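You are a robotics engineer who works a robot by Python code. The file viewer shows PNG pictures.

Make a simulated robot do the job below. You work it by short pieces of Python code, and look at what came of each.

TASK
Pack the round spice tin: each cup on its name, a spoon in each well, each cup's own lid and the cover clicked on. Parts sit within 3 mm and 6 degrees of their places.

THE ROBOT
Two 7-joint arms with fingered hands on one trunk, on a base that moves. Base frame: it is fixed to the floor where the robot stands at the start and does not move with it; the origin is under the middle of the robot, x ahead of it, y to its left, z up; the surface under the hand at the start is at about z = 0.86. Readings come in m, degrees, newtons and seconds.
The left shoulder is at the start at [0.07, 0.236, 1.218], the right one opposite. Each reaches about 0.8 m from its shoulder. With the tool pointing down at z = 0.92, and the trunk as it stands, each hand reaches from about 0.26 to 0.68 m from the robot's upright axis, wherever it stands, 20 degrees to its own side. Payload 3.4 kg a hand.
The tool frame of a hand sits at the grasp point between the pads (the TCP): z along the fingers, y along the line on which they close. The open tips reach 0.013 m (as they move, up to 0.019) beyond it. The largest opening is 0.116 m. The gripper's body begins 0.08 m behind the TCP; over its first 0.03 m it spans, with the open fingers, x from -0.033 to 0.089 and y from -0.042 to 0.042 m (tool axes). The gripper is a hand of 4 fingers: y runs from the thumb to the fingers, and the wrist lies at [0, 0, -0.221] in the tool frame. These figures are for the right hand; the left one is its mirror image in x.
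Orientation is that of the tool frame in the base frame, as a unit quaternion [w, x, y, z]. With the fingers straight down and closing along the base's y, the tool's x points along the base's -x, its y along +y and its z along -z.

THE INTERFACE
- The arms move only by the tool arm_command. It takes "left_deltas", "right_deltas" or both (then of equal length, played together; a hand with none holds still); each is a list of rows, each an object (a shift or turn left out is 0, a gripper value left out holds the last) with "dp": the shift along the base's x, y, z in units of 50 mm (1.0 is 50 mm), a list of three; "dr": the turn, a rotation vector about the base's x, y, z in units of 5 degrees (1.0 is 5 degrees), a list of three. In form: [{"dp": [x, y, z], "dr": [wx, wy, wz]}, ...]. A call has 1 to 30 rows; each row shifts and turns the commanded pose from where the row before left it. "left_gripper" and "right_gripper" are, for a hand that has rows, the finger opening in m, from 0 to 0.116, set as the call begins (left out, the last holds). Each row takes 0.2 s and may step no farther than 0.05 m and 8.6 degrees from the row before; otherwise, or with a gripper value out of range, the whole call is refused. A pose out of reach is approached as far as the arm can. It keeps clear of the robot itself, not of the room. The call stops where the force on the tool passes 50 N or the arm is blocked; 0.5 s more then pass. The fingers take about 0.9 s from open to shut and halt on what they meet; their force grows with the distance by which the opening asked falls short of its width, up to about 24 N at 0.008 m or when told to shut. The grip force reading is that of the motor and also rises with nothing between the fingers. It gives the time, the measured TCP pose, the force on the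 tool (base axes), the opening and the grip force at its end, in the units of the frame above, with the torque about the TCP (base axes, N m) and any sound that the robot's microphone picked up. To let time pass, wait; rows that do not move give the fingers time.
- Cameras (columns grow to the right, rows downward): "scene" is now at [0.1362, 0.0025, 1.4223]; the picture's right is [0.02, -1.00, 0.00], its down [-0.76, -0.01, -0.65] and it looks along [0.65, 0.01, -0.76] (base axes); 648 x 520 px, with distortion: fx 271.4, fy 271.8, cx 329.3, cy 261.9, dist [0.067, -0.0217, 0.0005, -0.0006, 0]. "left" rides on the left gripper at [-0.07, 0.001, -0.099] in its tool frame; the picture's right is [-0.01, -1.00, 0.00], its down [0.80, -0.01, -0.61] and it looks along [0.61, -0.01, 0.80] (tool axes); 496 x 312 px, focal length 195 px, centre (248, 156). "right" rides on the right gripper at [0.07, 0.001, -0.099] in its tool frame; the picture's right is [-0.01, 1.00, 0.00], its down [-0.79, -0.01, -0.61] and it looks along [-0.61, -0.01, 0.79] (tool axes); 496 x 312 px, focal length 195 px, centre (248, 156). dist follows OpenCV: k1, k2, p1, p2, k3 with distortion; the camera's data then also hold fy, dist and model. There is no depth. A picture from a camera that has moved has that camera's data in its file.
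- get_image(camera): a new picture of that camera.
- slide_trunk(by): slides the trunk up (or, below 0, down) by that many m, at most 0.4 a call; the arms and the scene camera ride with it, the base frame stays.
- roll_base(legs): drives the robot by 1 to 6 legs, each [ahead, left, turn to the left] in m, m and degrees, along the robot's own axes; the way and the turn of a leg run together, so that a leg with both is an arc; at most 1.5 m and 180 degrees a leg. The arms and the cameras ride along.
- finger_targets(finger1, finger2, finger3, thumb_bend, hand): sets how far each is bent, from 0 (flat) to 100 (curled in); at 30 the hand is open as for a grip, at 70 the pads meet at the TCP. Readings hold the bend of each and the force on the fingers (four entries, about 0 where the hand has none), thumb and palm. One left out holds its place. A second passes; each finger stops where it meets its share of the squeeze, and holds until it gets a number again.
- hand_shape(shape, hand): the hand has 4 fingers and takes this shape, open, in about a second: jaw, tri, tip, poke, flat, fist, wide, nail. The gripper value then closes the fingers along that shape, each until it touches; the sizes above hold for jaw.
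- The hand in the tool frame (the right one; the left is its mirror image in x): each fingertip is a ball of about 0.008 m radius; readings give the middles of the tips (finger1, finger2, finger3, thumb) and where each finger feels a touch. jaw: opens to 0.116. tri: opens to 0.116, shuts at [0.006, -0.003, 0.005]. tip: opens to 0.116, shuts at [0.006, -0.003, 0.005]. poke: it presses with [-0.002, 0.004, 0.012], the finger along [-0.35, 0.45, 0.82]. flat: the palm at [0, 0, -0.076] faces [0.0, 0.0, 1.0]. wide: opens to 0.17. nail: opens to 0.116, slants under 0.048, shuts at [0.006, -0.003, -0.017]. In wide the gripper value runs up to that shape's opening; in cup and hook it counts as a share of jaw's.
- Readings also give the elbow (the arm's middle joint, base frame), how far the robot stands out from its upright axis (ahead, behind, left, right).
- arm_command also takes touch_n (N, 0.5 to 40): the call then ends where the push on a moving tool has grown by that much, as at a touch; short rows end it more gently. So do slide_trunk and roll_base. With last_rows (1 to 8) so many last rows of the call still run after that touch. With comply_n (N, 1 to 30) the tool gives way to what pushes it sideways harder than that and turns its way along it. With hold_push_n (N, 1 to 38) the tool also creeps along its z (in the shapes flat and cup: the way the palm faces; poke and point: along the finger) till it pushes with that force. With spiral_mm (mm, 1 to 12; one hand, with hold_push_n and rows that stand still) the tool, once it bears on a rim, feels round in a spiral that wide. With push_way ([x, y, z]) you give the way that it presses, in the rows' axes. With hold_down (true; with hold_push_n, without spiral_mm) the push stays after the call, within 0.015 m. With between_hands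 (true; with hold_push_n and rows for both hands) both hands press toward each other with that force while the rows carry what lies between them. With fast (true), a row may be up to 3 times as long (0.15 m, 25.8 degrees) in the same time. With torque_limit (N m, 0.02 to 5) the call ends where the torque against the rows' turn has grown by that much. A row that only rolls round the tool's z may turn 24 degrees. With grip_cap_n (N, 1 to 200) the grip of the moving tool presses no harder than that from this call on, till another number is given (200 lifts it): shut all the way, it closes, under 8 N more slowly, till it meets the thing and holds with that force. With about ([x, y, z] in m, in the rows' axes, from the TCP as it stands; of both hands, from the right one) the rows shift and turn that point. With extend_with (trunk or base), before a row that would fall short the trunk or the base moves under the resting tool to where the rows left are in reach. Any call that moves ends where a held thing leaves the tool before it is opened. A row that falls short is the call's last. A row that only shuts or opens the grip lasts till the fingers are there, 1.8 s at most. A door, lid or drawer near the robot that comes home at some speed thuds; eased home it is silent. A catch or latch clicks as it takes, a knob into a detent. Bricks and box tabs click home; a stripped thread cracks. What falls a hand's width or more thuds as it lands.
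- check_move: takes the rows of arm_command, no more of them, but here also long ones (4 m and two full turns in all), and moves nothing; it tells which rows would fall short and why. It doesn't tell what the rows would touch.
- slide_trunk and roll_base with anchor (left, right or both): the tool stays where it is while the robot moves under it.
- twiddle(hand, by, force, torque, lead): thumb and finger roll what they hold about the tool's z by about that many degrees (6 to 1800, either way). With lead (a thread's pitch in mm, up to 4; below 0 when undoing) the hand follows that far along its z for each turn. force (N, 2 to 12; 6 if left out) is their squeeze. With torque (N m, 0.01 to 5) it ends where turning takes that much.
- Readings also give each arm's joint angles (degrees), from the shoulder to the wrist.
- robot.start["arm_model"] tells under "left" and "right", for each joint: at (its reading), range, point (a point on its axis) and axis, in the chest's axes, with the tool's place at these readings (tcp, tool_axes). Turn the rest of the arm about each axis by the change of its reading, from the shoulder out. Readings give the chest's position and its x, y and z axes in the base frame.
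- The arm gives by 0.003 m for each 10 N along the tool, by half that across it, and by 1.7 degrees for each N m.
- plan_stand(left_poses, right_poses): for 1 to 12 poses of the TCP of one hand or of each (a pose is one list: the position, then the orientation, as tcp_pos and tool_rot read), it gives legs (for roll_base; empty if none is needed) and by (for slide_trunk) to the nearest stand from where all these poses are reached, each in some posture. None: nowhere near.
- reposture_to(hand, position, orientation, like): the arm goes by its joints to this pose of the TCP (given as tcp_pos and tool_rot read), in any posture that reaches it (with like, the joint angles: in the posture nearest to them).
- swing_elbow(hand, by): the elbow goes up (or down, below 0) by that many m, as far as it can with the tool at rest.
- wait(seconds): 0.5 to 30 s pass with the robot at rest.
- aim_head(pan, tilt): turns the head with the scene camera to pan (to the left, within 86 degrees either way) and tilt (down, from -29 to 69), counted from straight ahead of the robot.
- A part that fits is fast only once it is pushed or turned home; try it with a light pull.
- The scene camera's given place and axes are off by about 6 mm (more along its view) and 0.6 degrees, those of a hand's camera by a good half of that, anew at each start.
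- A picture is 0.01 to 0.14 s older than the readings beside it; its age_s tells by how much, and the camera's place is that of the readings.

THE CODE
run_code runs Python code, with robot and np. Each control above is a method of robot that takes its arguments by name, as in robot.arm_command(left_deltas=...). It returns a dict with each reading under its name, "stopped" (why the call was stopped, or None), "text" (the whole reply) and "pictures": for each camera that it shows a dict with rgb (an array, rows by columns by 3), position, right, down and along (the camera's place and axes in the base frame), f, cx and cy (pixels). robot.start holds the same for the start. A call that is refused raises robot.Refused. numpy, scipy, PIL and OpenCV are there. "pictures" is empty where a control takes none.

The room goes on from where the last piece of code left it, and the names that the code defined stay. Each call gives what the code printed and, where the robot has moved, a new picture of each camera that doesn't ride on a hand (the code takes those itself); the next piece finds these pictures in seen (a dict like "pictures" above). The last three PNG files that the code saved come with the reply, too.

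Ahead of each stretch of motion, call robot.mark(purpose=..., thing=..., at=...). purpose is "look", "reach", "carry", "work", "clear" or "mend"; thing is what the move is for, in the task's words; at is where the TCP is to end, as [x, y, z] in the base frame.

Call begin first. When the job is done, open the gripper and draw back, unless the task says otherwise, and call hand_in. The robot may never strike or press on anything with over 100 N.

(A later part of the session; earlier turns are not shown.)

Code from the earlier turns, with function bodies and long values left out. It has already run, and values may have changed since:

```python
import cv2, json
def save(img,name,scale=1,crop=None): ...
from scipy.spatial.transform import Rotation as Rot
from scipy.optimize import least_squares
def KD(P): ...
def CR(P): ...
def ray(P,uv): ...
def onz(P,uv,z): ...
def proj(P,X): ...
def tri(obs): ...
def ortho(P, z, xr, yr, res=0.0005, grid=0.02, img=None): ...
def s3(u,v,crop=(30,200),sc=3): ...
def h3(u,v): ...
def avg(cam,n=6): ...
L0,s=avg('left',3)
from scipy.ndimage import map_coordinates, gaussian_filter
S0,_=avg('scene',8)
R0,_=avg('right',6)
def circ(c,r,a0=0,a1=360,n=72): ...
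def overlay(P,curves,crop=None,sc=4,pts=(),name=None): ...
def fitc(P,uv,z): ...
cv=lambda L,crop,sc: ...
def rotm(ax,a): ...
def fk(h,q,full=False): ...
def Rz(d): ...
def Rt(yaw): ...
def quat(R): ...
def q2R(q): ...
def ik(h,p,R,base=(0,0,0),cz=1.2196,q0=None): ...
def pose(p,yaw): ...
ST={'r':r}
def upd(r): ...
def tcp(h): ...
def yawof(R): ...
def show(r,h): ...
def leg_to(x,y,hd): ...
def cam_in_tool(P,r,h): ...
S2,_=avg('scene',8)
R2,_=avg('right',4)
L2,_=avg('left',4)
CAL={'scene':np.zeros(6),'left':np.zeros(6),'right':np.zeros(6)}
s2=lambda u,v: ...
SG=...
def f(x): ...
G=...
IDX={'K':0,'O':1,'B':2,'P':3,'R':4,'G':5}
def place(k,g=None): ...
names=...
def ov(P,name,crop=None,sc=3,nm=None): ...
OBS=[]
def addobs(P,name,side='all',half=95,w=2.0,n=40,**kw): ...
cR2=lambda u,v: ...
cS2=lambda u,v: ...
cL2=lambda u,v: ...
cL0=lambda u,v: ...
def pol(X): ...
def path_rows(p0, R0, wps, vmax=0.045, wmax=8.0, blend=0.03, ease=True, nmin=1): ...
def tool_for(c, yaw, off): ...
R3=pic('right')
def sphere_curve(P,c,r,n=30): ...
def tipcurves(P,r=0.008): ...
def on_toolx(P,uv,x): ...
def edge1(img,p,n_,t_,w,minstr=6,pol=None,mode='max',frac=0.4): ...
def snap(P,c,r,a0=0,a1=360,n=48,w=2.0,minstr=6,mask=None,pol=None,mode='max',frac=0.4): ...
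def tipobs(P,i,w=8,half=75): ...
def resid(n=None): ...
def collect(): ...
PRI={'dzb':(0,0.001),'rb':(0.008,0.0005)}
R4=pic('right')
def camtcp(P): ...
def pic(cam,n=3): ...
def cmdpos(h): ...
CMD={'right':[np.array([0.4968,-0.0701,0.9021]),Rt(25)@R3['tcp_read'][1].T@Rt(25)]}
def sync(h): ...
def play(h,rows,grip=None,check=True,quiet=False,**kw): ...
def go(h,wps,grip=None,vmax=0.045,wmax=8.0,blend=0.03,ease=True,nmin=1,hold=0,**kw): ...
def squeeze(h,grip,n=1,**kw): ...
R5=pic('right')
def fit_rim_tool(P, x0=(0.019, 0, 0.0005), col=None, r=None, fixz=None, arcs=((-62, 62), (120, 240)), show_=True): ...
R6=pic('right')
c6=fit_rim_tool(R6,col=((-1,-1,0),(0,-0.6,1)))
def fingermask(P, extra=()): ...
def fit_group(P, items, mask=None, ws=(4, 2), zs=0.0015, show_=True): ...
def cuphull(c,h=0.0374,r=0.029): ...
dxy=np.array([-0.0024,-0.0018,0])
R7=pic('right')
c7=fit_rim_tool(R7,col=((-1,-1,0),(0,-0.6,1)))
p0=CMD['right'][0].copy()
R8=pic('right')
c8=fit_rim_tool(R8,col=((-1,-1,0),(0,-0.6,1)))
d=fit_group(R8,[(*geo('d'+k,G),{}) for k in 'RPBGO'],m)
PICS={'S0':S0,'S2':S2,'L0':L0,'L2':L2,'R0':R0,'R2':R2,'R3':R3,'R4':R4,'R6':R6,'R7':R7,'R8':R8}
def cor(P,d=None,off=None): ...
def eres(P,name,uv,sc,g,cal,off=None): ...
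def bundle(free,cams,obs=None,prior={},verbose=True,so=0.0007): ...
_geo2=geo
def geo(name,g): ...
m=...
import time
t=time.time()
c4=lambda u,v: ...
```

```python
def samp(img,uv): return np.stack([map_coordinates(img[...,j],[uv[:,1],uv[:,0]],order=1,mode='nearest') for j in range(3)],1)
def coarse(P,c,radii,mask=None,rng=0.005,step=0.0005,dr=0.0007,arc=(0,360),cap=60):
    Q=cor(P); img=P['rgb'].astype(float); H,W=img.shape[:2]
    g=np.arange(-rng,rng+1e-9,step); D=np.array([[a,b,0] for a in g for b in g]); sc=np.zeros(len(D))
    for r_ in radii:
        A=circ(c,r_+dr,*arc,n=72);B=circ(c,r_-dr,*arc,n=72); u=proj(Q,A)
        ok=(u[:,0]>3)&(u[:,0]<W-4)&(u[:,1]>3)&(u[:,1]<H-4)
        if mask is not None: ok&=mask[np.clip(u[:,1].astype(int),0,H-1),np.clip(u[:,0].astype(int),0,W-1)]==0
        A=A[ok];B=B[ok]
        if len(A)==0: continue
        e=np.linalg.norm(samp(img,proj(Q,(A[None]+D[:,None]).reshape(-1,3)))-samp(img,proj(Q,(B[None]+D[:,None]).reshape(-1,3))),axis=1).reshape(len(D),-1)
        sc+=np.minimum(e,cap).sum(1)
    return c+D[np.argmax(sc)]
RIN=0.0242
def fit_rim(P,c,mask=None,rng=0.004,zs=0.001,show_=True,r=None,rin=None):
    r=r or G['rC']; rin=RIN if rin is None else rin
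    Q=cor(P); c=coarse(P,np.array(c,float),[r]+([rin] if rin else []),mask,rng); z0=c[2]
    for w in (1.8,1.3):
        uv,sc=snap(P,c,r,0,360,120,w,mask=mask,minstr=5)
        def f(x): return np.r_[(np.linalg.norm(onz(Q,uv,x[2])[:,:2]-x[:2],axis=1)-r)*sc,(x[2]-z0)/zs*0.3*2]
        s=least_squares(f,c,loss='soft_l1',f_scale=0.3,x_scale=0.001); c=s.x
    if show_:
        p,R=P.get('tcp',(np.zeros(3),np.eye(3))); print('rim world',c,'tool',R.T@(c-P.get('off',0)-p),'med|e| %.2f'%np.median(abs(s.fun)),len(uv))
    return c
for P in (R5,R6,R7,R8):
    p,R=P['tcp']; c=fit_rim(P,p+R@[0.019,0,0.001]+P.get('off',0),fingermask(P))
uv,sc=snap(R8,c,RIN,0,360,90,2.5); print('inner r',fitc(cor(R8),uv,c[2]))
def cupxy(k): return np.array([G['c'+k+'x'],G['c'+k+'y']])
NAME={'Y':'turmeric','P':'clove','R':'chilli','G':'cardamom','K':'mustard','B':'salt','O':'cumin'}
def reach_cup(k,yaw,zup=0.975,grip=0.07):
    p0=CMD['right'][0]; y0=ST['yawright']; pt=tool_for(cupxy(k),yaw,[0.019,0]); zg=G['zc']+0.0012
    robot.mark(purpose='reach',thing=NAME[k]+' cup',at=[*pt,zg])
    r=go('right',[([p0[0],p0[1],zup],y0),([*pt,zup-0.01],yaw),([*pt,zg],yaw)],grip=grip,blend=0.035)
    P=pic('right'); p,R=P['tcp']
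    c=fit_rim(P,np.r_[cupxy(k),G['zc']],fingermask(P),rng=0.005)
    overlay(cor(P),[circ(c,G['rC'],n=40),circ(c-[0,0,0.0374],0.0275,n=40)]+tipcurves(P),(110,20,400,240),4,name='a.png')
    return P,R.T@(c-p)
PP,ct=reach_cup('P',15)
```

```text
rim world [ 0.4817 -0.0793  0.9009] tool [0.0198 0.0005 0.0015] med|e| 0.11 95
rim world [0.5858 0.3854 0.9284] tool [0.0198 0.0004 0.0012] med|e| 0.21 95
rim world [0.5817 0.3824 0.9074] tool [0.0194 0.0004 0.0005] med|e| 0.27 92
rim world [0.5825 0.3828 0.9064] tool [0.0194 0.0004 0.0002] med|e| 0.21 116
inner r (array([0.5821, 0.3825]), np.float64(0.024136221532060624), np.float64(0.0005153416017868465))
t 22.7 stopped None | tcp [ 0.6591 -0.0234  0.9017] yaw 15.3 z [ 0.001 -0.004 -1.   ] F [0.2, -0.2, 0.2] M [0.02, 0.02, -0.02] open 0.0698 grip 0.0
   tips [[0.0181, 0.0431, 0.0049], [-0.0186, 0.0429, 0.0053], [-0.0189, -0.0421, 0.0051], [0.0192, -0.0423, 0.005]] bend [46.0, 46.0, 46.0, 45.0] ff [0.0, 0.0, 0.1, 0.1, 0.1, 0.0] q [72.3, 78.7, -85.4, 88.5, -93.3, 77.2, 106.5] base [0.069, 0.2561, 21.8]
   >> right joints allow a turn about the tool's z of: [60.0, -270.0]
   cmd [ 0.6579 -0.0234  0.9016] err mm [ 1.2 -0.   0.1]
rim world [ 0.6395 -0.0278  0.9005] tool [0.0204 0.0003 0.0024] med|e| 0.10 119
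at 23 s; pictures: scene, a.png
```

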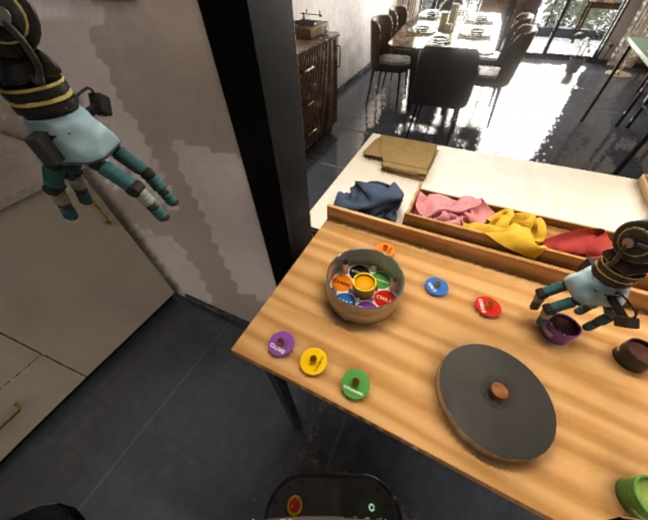

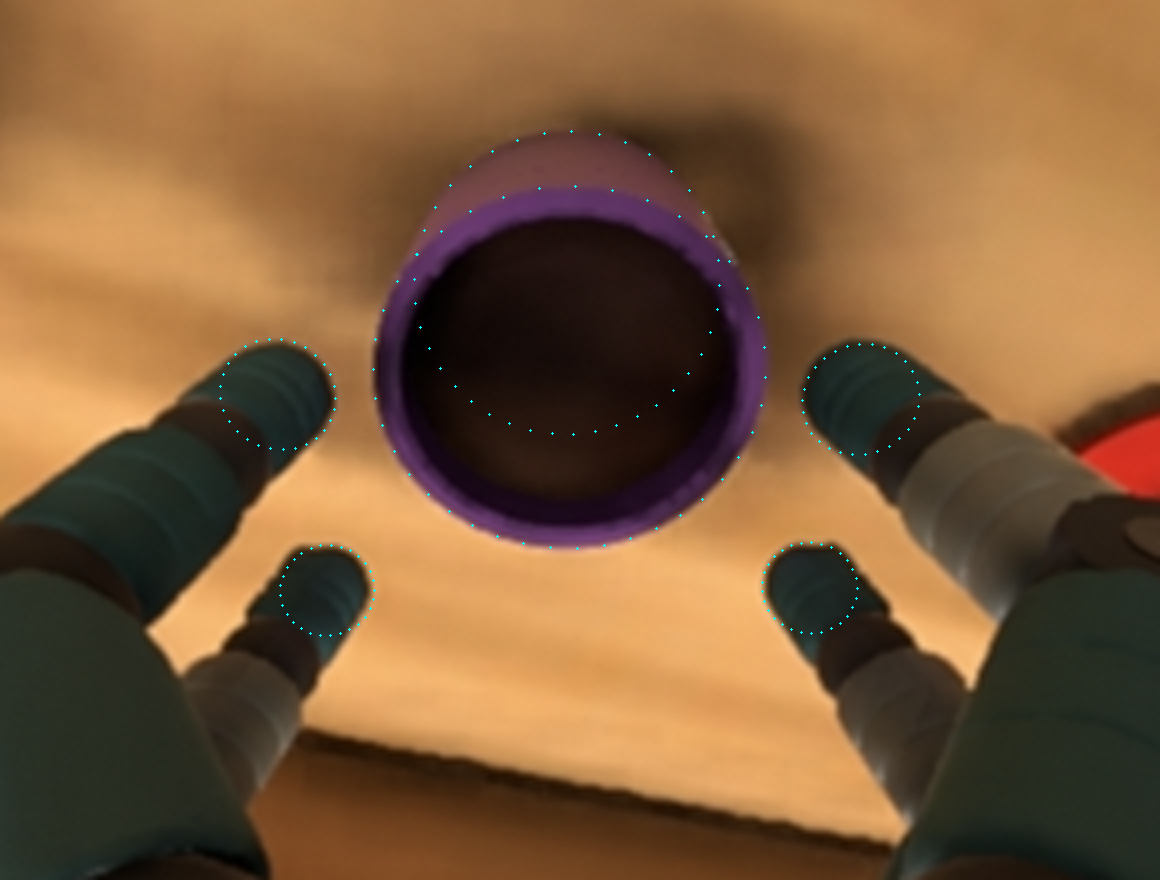

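```python
HC=0.0374
def close_cup(P,ct,grip=0.045):
    d=P['tcp'][1]@(ct-np.array([0.0192,0.0003,0.0015]))
    if np.linalg.norm(d)<0.0008: r=squeeze('right',grip,grip_cap_n=10)
    else: r=play('right',[{'dp':(d/0.05).tolist()}]+[{'dp':[0,0,0]}]*3,grip,grip_cap_n=10)
    ff=r['right_finger forces']; assert ff[0]>1.8 and ff[4]>1.8,ff
    return r
def outward(k): a=np.radians(G['th']+60*IDX[k]); return np.array([np.cos(a),np.sin(a)])
def pyaw(k): return (G['th']+60*IDX[k]-180)%360
PLACED={'Y':place('Y')+[-0.0007,-0.0007]}
def tin_view(P,k,ct0=(0.0195,0.0004,0.0015),name='a.png'):
    p,R=P['tcp']; c=fit_rim(P,p+R@np.array(ct0),fingermask(P),rng=0.003)
    zr=G['zf']+HC
    hulls=[cuphull(c)]+[cuphull(np.r_[xy,zr]) for xy in PLACED.values()]
    m=fingermask(P,hulls); m1=fingermask(P,hulls[:1])
    # floor hidden by the near wall
    Q=cor(P); H,W=m.shape; inside=np.zeros((H,W),np.uint8); X=circ(np.array([G['tx'],G['ty'],G['zr']]),G['rr']-0.005,n=120); u=proj(Q,X); u=u[abs(u).max(1)<5000]
    cv2.fillPoly(inside,[u.round().astype(np.int32)],1); md=m|(1-inside)
    items=[(*geo('D'+j,G),{'mask':md}) for j in 'KOBPRG' if j not in PLACED]+[(*geo('rim',G),{'n':200,'mask':m1,'pol':None})]
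    d=fit_group(P,items,ws=(4,2))
    off=(c[:2]-place(k)-d[:2]); u_=outward(k); t_=np.array([-u_[1],u_[0]])
    print('cup-place mm xy',(off*1000).round(1),'radial %.1f tang(ccw) %.1f'%(off@u_*1000,off@t_*1000),'bottom above floor %.1f'%((c[2]-HC-G['zf']-d[2])*1000))
    cur=[circ(geo(n,G)[0]+d,geo(n,G)[1],n=60) for n in ['D'+j for j in 'KOBPRG' if j not in PLACED]]+[circ(geo('rim',G)[0]+d,G['rr'],n=160),circ(c,G['rC'],n=40),circ(c-[0,0,HC],0.0275,n=40)]
    for j in PLACED:
        if j==k: continue
        cj=fit_rim(P,np.r_[place(j)+d[:2],zr+d[2]],m1,rng=0.002,zs=0.0003,show_=False); cur.append(circ(cj,G['rC'],n=40))
        print('   ',j,'off its place mm',((cj[:2]-place(j)-d[:2])*1000).round(1),'centre distance %.1f'%(np.linalg.norm(cj[:2]-c[:2])*1000))
    overlay(Q,cur,(40,0,460,260),4,name=name)
    return off,c[2]-HC-G['zf']-d[2],d
def carry_cup(k,zh=0.951,inw=0.004):
    p0=CMD['right'][0]; y0=ST['yawright']; yaw=pyaw(k); pt=tool_for(place(k)-inw*outward(k),yaw,[0.0195,0.0003]); pu=tool_for(place(k)-0.008*outward(k),yaw,[0.0195,0.0003])
    robot.mark(purpose='carry',thing=NAME[k]+' cup',at=[*tool_for(place(k),yaw,[0.0195,0]),0.918])
    r=go('right',[([p0[0],p0[1],0.992],y0),([*pu,0.997],yaw),([*pt,zh],yaw)],vmax=0.04,blend=0.04)
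    P=pic('right'); return (P,)+tin_view(P,k)
r=close_cup(PP,ct)
P,off,hb,d=carry_cup('P')
```

```text
t 24.1 stopped None | tcp [ 0.6563 -0.0228  0.9004] yaw 15.3 z [ 0.    -0.002 -1.   ] F [0.2, -0.5, 0.6] M [0.03, 0.01, -0.03] open 0.0449 grip 1.9
   tips [[0.019, 0.0345, 0.0054], [-0.0197, 0.0238, 0.0036], [-0.0186, -0.023, 0.0039], [0.0184, -0.0335, 0.0048]] bend [52.0, 60.0, 60.0, 53.0] ff [4.0, 0.0, 0.0, 0.1, 4.3, 0.0] q [72.2, 79.0, -85.4, 88.9, -93.4, 77.0, 106.6] base [0.069, 0.2561, 21.8]
   >> left_mean force: [-0.24, -0.04, 0.07]
   >> right_mean force: [-0.01, 0.1, 0.08]
   >> right_touch: [[0.019, 0.0281, 0.0053], -, -, [0.0182, -0.0271, 0.0044]]
   >> right joints allow a turn about the tool's z of: [60.0, -270.0]
   cmd [ 0.6567 -0.0237  0.9007] err mm [-0.4  0.9 -0.3]
t 28.5 stopped None | tcp [0.5542 0.3657 0.9517] yaw 27.3 z [ 0.  0. -1.] F [1.0, 0.2, -1.4] M [0.03, -0.02, 0.01] open 0.0455 grip 3.6
   tips [[0.019, 0.0345, 0.0054], [-0.0189, 0.0269, 0.0035], [-0.0186, -0.0261, 0.0044], [0.0184, -0.0335, 0.0048]] bend [52.0, 58.0, 58.0, 53.0] ff [4.5, 0.1, 0.0, 0.1, 4.6, 0.0] q [80.9, 26.8, -86.0, 89.6, -98.2, 89.7, 146.9] base [0.069, 0.2561, 21.8]
   >> right_touch: [[0.0188, 0.0283, 0.0051], -, -, [0.0188, -0.0273, 0.005]]
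   >> right joints allow a turn about the tool's z of: [20.0, -310.0]
   cmd [0.5541 0.368  0.951 ] err mm [ 0.1 -2.3  0.7]
rim world [0.5371 0.3569 0.9503] tool [0.0194 0.0007 0.0022] med|e| 0.23 88
shift mm [-0.55 -0.25  0.69] [(34, -0.21, 0.17), (6, 1.6, 0.05), (19, -0.34, 0.1), (4, -0.23, 0.03), (22, -0.24, 0.19), (8, 0.37, 0.24), (116, 0.04, 0.16)]
cup-place mm xy [ 4.5 -0.4] radial -3.9 tang(ccw) 2.4 bottom above floor 45.9
    Y off its place mm [1.6 0.5] centre distance 55.0
at 29 s; pictures: scene, a.png
```

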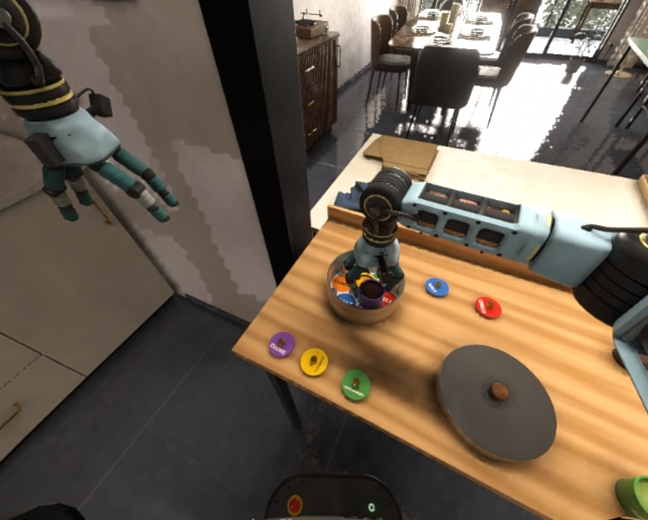

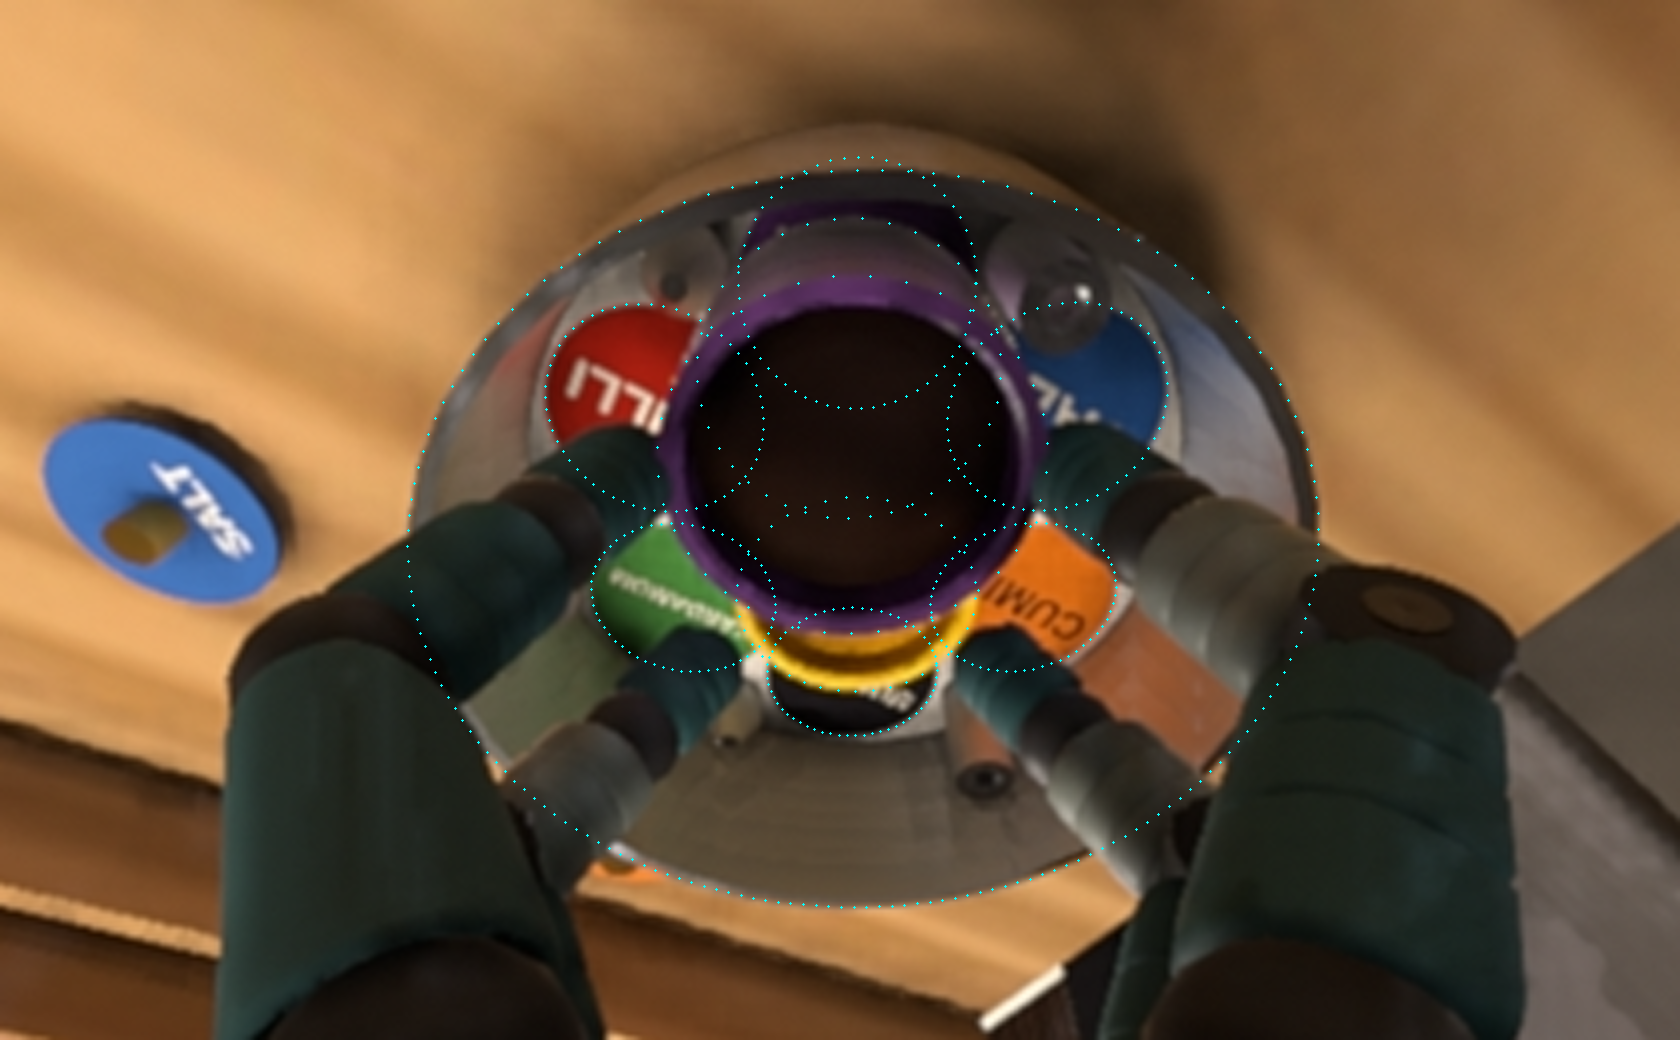

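```python
def lower_cup(k,off,hb,aim=(0.5,0.5),end=0.0105):
    u_=outward(k); t_=np.array([-u_[1],u_[0]]); dxy=np.r_[(aim[0]*u_+aim[1]*t_)/1000-off,0]
    p0=CMD['right'][0].copy(); yaw=ST['yawright']
    r=go('right',[(p0+dxy+[0,0,-0.003],yaw),(p0+dxy+[0,0,-(hb-end)],yaw)],vmax=0.005,blend=0.001,ease=False,touch_n=3)
    P=pic('right'); return (P,)+tin_view(P,k)
P,off,hb,d=lower_cup('P',off,hb)
```

```text
resync [-0.0002  0.0006  0.0179]
t 30.3 stopped stopped in row 7 (right hand): the force on the tool changed by as much as was asked; the commanded pose now lies on the row's line, as far along as the tool got | tcp [0.5505 0.3682 0.9332] yaw 27.3 z [ 0.  0. -1.] F [-0.1, -0.3, -0.2] M [0.02, 0.0, -0.01] open 0.0456 grip 4.7
   tips [[0.019, 0.0345, 0.0054], [-0.0188, 0.0223, 0.0035], [-0.0187, -0.0229, 0.0031], [0.0194, -0.0332, 0.0033]] bend [52.0, 60.0, 60.0, 53.0] ff [5.4, 0.1, 0.0, 0.0, 5.4, 0.0] q [79.2, 26.5, -87.0, 89.7, -99.8, 87.9, 147.5] base [0.069, 0.2561, 21.8]
   >> right_touch: [[0.0185, 0.0286, 0.005], -, -, [0.0175, -0.0276, 0.0039]]
   >> right joints allow a turn about the tool's z of: [20.0, -320.0]
   >> stopped in row 7 (right hand): the force on the tool changed by as much as was asked; the commanded pose now lies on the row's line, as far along as the tool got
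   cmd [0.5492 0.3682 0.9336] err mm [ 1.3 -0.  -0.4]
rim world [0.5328 0.3563 0.9349] tool [0.0204 0.0006 0.    ] med|e| 0.28 96
shift mm [ 0.26 -1.58  1.56] [(26, -0.08, 0.18), (16, -0.22, 0.04), (17, -0.4, 0.26), (22, -0.09, 0.29), (13, 0.38, 0.42), (107, -0.02, 0.23)]
cup-place mm xy [-0.6  0.4] radial 0.4 tang(ccw) -0.6 bottom above floor 29.6
    Y off its place mm [3.4 1.4] centre distance 61.2
at 30 s; pictures: scene, a.png
```

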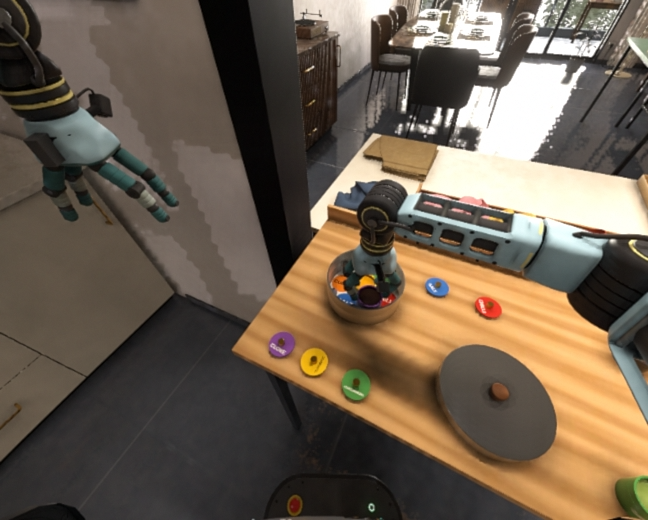

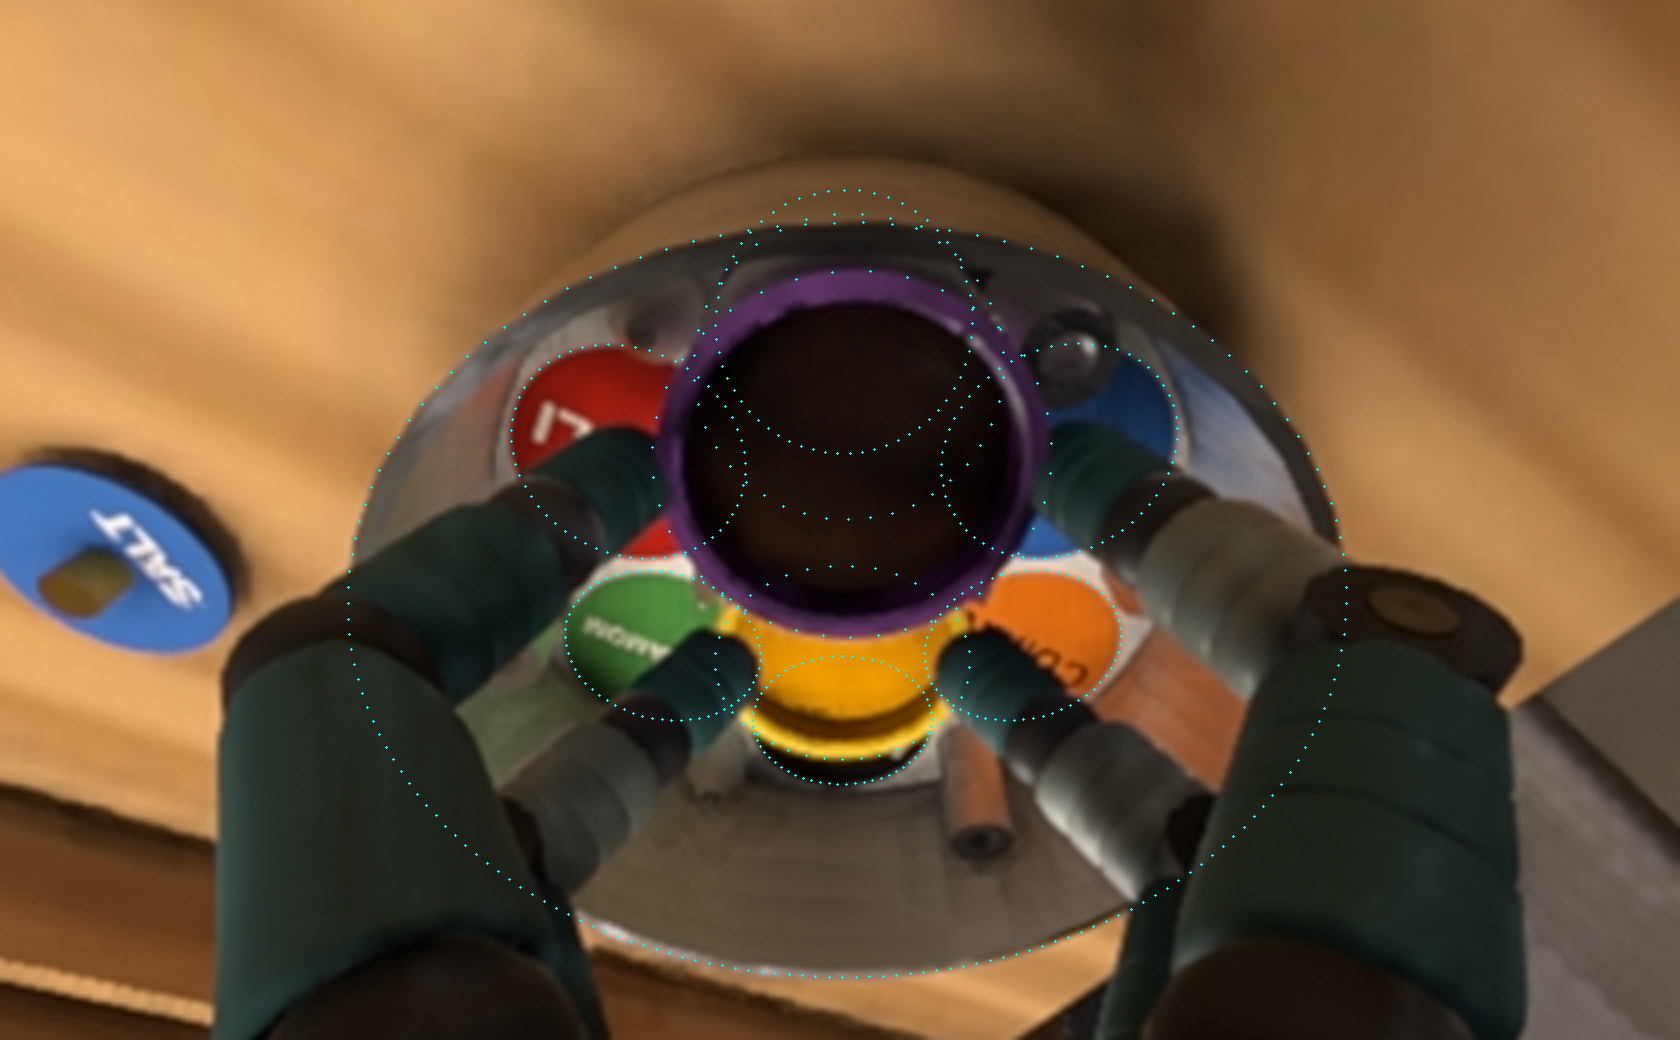

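```python
P,off,hb,d=lower_cup('P',off,hb,aim=(0.3,0.2),end=0.0128)
```

```text
resync [ 0.     -0.0004 -0.    ]
t 31.8 stopped None | tcp [0.5493 0.3672 0.9178] yaw 27.3 z [ 0.  0. -1.] F [0.8, -1.1, 0.0] M [-0.01, 0.0, -0.01] open 0.046 grip 2.5
   tips [[0.019, 0.0345, 0.0054], [-0.019, 0.0264, 0.0039], [-0.0188, -0.0252, 0.0042], [0.0191, -0.0335, 0.0044]] bend [52.0, 57.0, 57.0, 53.0] ff [3.4, 0.1, 0.0, 0.0, 3.3, 0.1] q [77.9, 26.3, -87.9, 89.0, -100.9, 86.4, 147.2] base [0.069, 0.2561, 21.8]
   >> right_touch: [[0.0194, 0.0289, 0.005], -, -, [0.0175, -0.0265, 0.005]]
   >> right joints allow a turn about the tool's z of: [20.0, -320.0]
   cmd [0.5496 0.3671 0.9168] err mm [-0.3  0.1  1. ]
rim world [0.5319 0.3588 0.9197] tool [0.0201 0.0005 0.0008] med|e| 0.33 81
shift mm [-0.88  1.14  2.22] [(11, -1.27, 0.49), (23, -0.18, 0.18), (23, -0.18, 0.27), (25, -0.15, 0.14), (15, -0.28, 0.15), (95, 0.13, 0.43)]
cup-place mm xy [-0.3  0.1] radial 0.2 tang(ccw) -0.3 bottom above floor 13.7
    Y off its place mm [1.3 0.4] centre distance 58.8
at 32 s; pictures: scene, a.png
```

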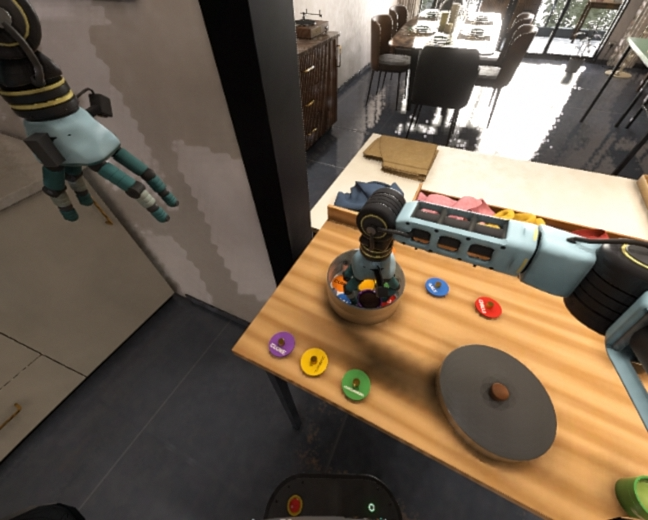

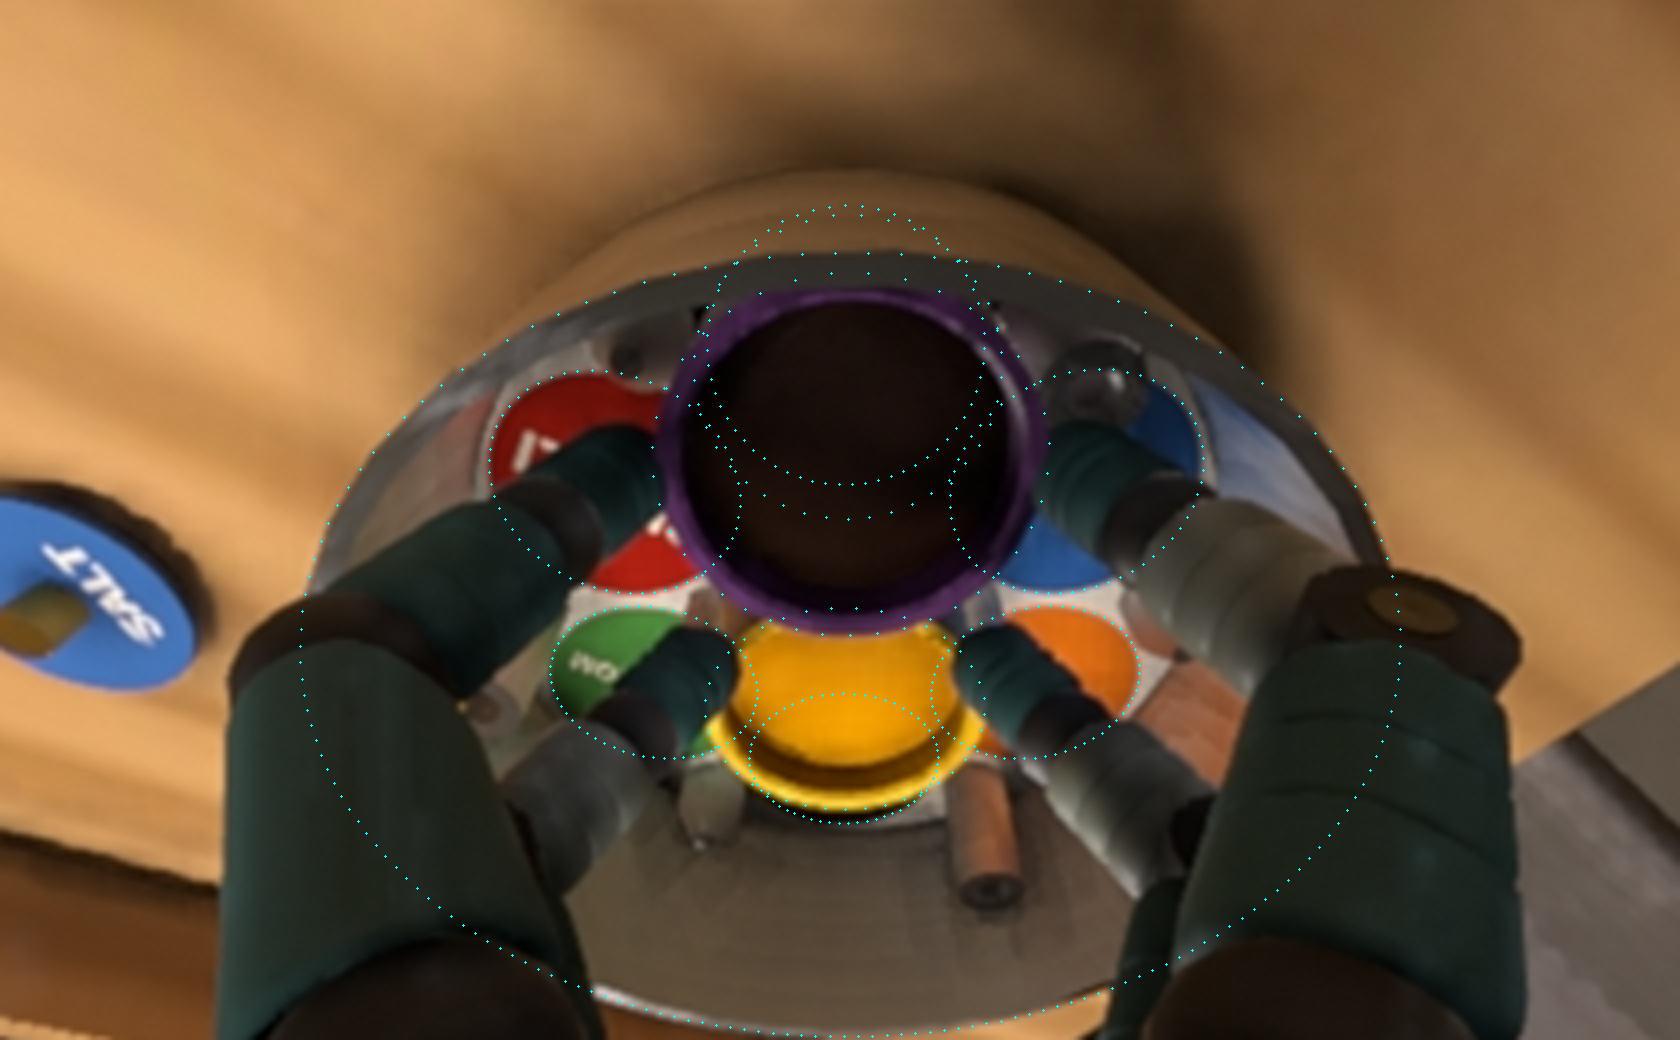

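```python
p0=CMD['right'][0].copy(); yaw=ST['yawright']
r=go('right',[(p0+[0,0,-0.004],yaw)],vmax=0.002,ease=False,touch_n=2.5)
def release_cup(k):
    robot.mark(purpose='clear',thing=NAME[k]+' cup',at=[*CMD['right'][0][:2],0.975])
    r=squeeze('right',0.066); PLACED[k]=place(k)
    P=pic('right'); p,R=P['tcp']
    return (P,)+tin_view(P,k,ct0=R.T@(np.r_[place(k),G['zf']+HC+0.001]-p))
P,off,hb,d=release_cup('P')
```

```text
resync [-0.0002  0.0002  0.0018]
t 33.2 stopped stopped in row 3 (right hand): the force on the tool changed by as much as was asked; the commanded pose now lies on the row's line, as far along as the tool got | tcp [0.549  0.3666 0.9163] yaw 27.3 z [-0.002 -0.    -1.   ] F [0.6, 0.2, -0.9] M [-0.01, 0.0, 0.04] open 0.0466 grip 3.0
   tips [[0.0186, 0.0333, 0.0037], [-0.019, 0.0264, 0.0039], [-0.0188, -0.0252, 0.0042], [0.0191, -0.0335, 0.0044]] bend [52.0, 58.0, 58.0, 53.0] ff [3.9, 0.1, 0.0, 0.0, 3.7, 0.0] q [77.6, 26.3, -88.0, 89.0, -101.1, 86.2, 147.2] base [0.069, 0.2561, 21.8]
   >> right_touch: [[0.0188, 0.0286, 0.0038], -, -, [0.0175, -0.0271, 0.0047]]
   >> right joints allow a turn about the tool's z of: [20.0, -320.0]
   >> stopped in row 3 (right hand): the force on the tool changed by as much as was asked; the commanded pose now lies on the row's line, as far along as the tool got
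   cmd [0.5494 0.3674 0.9146] err mm [-0.4 -0.8  1.7]
t 34.3 stopped None | tcp [0.5489 0.3667 0.9166] yaw 27.3 z [ 0.  0. -1.] F [0.2, 0.3, 0.0] M [0.01, 0.01, 0.03] open 0.0665 grip 0.1
   tips [[0.0193, 0.0403, 0.0042], [-0.0187, 0.0398, 0.0048], [-0.0182, -0.041, 0.0053], [0.019, -0.0405, 0.0053]] bend [48.0, 48.0, 48.0, 46.0] ff [0.0, 0.0, 0.0, 0.1, 0.1, 0.0] q [77.6, 26.3, -88.0, 89.0, -101.1, 86.2, 147.2] base [0.069, 0.2561, 21.8]
   >> left_mean force: [0.31, -0.06, -0.03]
   >> right_mean force: [0.09, 0.07, -0.17]
   >> right joints allow a turn about the tool's z of: [20.0, -320.0]
   cmd [0.5494 0.3674 0.9146] err mm [-0.5 -0.7  2. ]
rim world [0.5331 0.3586 0.9057] tool [0.0187 0.0001 0.0106] med|e| 0.20 91
shift mm [-0.56  0.92  0.15] [(13, -1.09, 0.6), (20, -0.3, 0.33), (26, -0.09, 0.29), (28, -0.18, 0.11), (14, -0.28, 0.22), (76, 0.12, 0.31)]
cup-place mm xy [0.6 0.2] radial -0.7 tang(ccw) 0.1 bottom above floor 1.8
    Y off its place mm [-1.  -0.7] centre distance 55.4
at 34 s; pictures: scene, a.png
```

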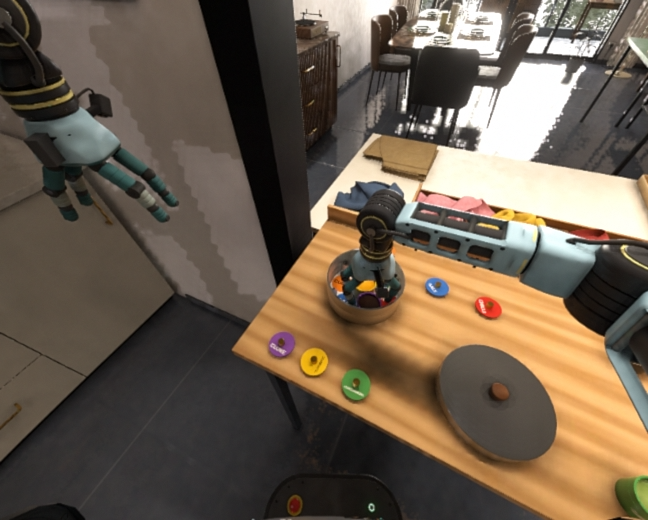

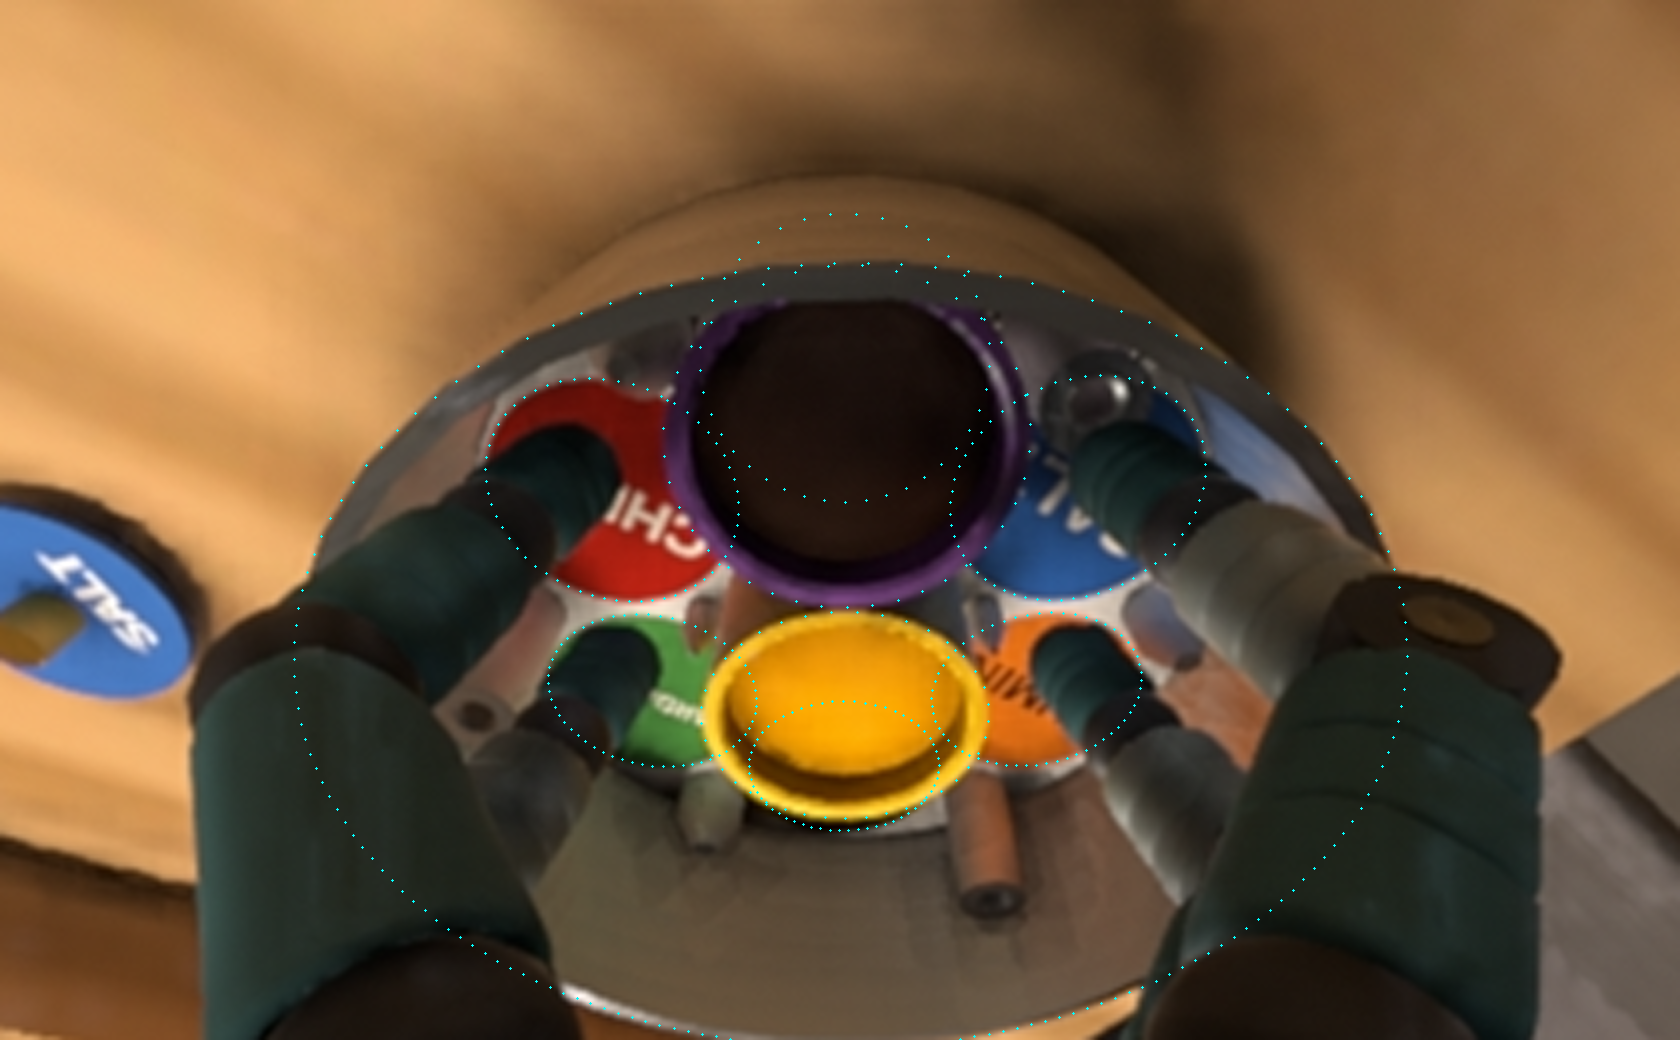

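```python
HC=0.039
PP,ct=reach_cup('R',40)
```

```text
t 39.2 stopped None | tcp [ 0.6084 -0.2785  0.902 ] yaw 40.1 z [ 0.001 -0.002 -1.   ] F [0.5, -0.3, -0.3] M [-0.02, -0.01, -0.02] open 0.0708 grip 0.1
   tips [[0.0188, 0.0429, 0.0052], [-0.0193, 0.0432, 0.0045], [-0.0188, -0.0422, 0.0058], [0.0184, -0.0433, 0.006]] bend [46.0, 46.0, 46.0, 45.0] ff [0.0, 0.0, 0.0, 0.0, 0.1, 0.1] q [65.8, 94.2, -87.5, 62.4, -78.1, 71.7, 37.9] base [0.069, 0.2561, 21.8]
   >> right joints allow a turn about the tool's z of: [130.0, -210.0]
   cmd [ 0.6086 -0.2778  0.9016] err mm [-0.2 -0.7  0.4]
rim world [ 0.5939 -0.2901  0.9011] tool [0.0193 0.0025 0.0017] med|e| 0.08 118
at 39 s; pictures: scene, a.png
```

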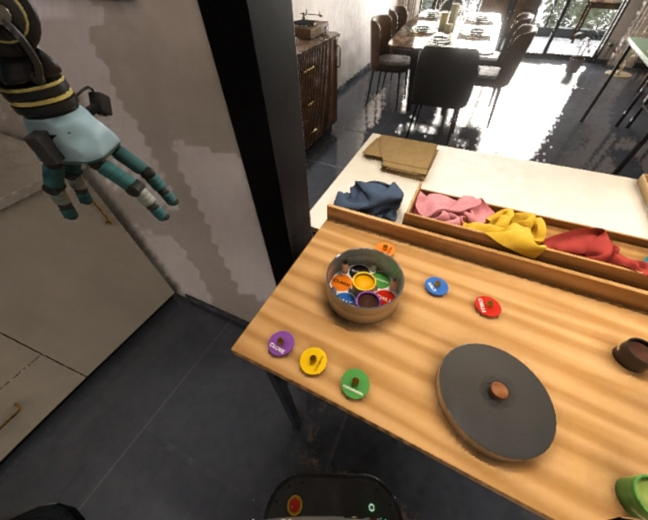

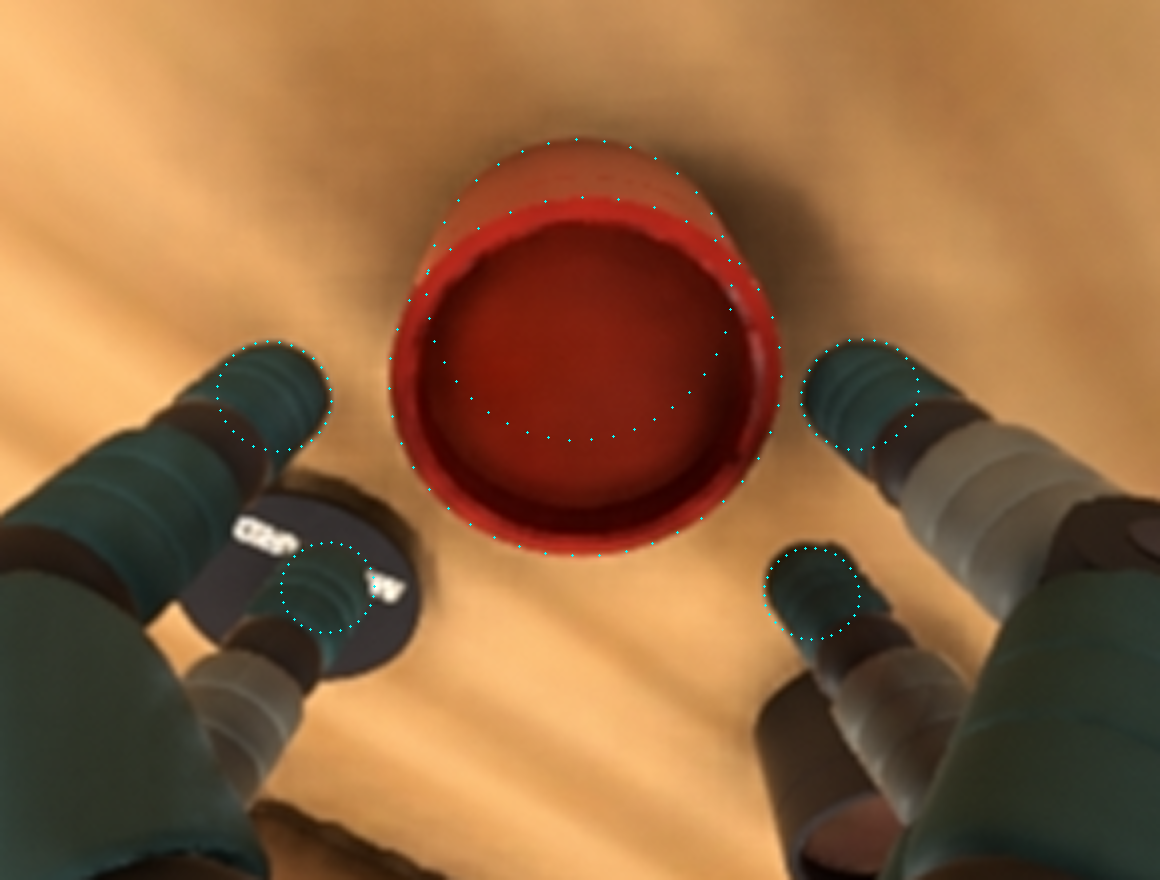

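```python
r=close_cup(PP,ct)
P,off,hb,d=carry_cup('R',zh=0.9535)
```

```text
t 40.5 stopped None | tcp [ 0.608  -0.2775  0.9009] yaw 40.0 z [-0.002 -0.001 -1.   ] F [-0.4, -0.1, 0.3] M [-0.02, 0.02, 0.0] open 0.045 grip 2.3
   tips [[0.0194, 0.0324, 0.0053], [-0.0196, 0.0202, 0.004], [-0.0185, -0.0199, 0.003], [0.0191, -0.034, 0.0048]] bend [53.0, 62.0, 62.0, 52.0] ff [6.0, 0.0, 0.0, 0.0, 6.2, 0.0] q [65.7, 94.8, -87.5, 63.5, -78.1, 71.4, 38.4] base [0.069, 0.2561, 21.8]
   >> left_mean force: [0.16, -0.12, -0.04]
   >> right_mean force: [0.0, 0.03, 0.03]
   >> right_touch: [[0.018, 0.0266, 0.005], -, -, [0.0188, -0.0278, 0.0045]]
   >> right joints allow a turn about the tool's z of: [130.0, -210.0]
   cmd [ 0.6071 -0.2762  0.9014] err mm [ 0.9 -1.3 -0.5]
t 46.1 stopped None | tcp [0.5788 0.3494 0.9534] yaw 87.2 z [-0.001  0.001 -1.   ] F [0.3, 0.4, -1.8] M [0.07, 0.02, 0.0] open 0.0447 grip 3.5
   tips [[0.0194, 0.0324, 0.0053], [-0.0189, 0.0212, 0.0033], [-0.0188, -0.0206, 0.0034], [0.0191, -0.034, 0.0048]] bend [53.0, 61.0, 62.0, 53.0] ff [6.7, 0.1, 0.1, 0.0, 6.7, 0.0] q [76.2, 28.4, -78.6, 87.1, -102.5, 93.8, 81.7] base [0.069, 0.2561, 21.8]
   >> right_touch: [[0.0183, 0.0276, 0.0051], -, -, [0.0194, -0.0285, 0.0052]]
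   >> right joints allow a turn about the tool's z of: [90.0, -250.0]
   cmd [0.5826 0.35   0.9535] err mm [-3.8 -0.6 -0.1]
rim world [0.5788 0.3309 0.9533] tool [ 0.0193 -0.0002  0.0015] med|e| 0.19 91
shift mm [0.19 0.23 0.5 ] [(9, -0.0, 0.03), (15, 0.14, 0.38), (9, -0.64, 0.09), (6, -0.12, 0.18), (12, 0.18, 0.43), (121, 0.03, 0.15)]
cup-place mm xy [-2.6  4.2] radial -4.0 tang(ccw) -2.8 bottom above floor 47.5
    Y off its place mm [0.6 1. ] centre distance 54.2
    P off its place mm [0.5 0.2] centre distance 52.4
at 46 s; pictures: scene, a.png
```

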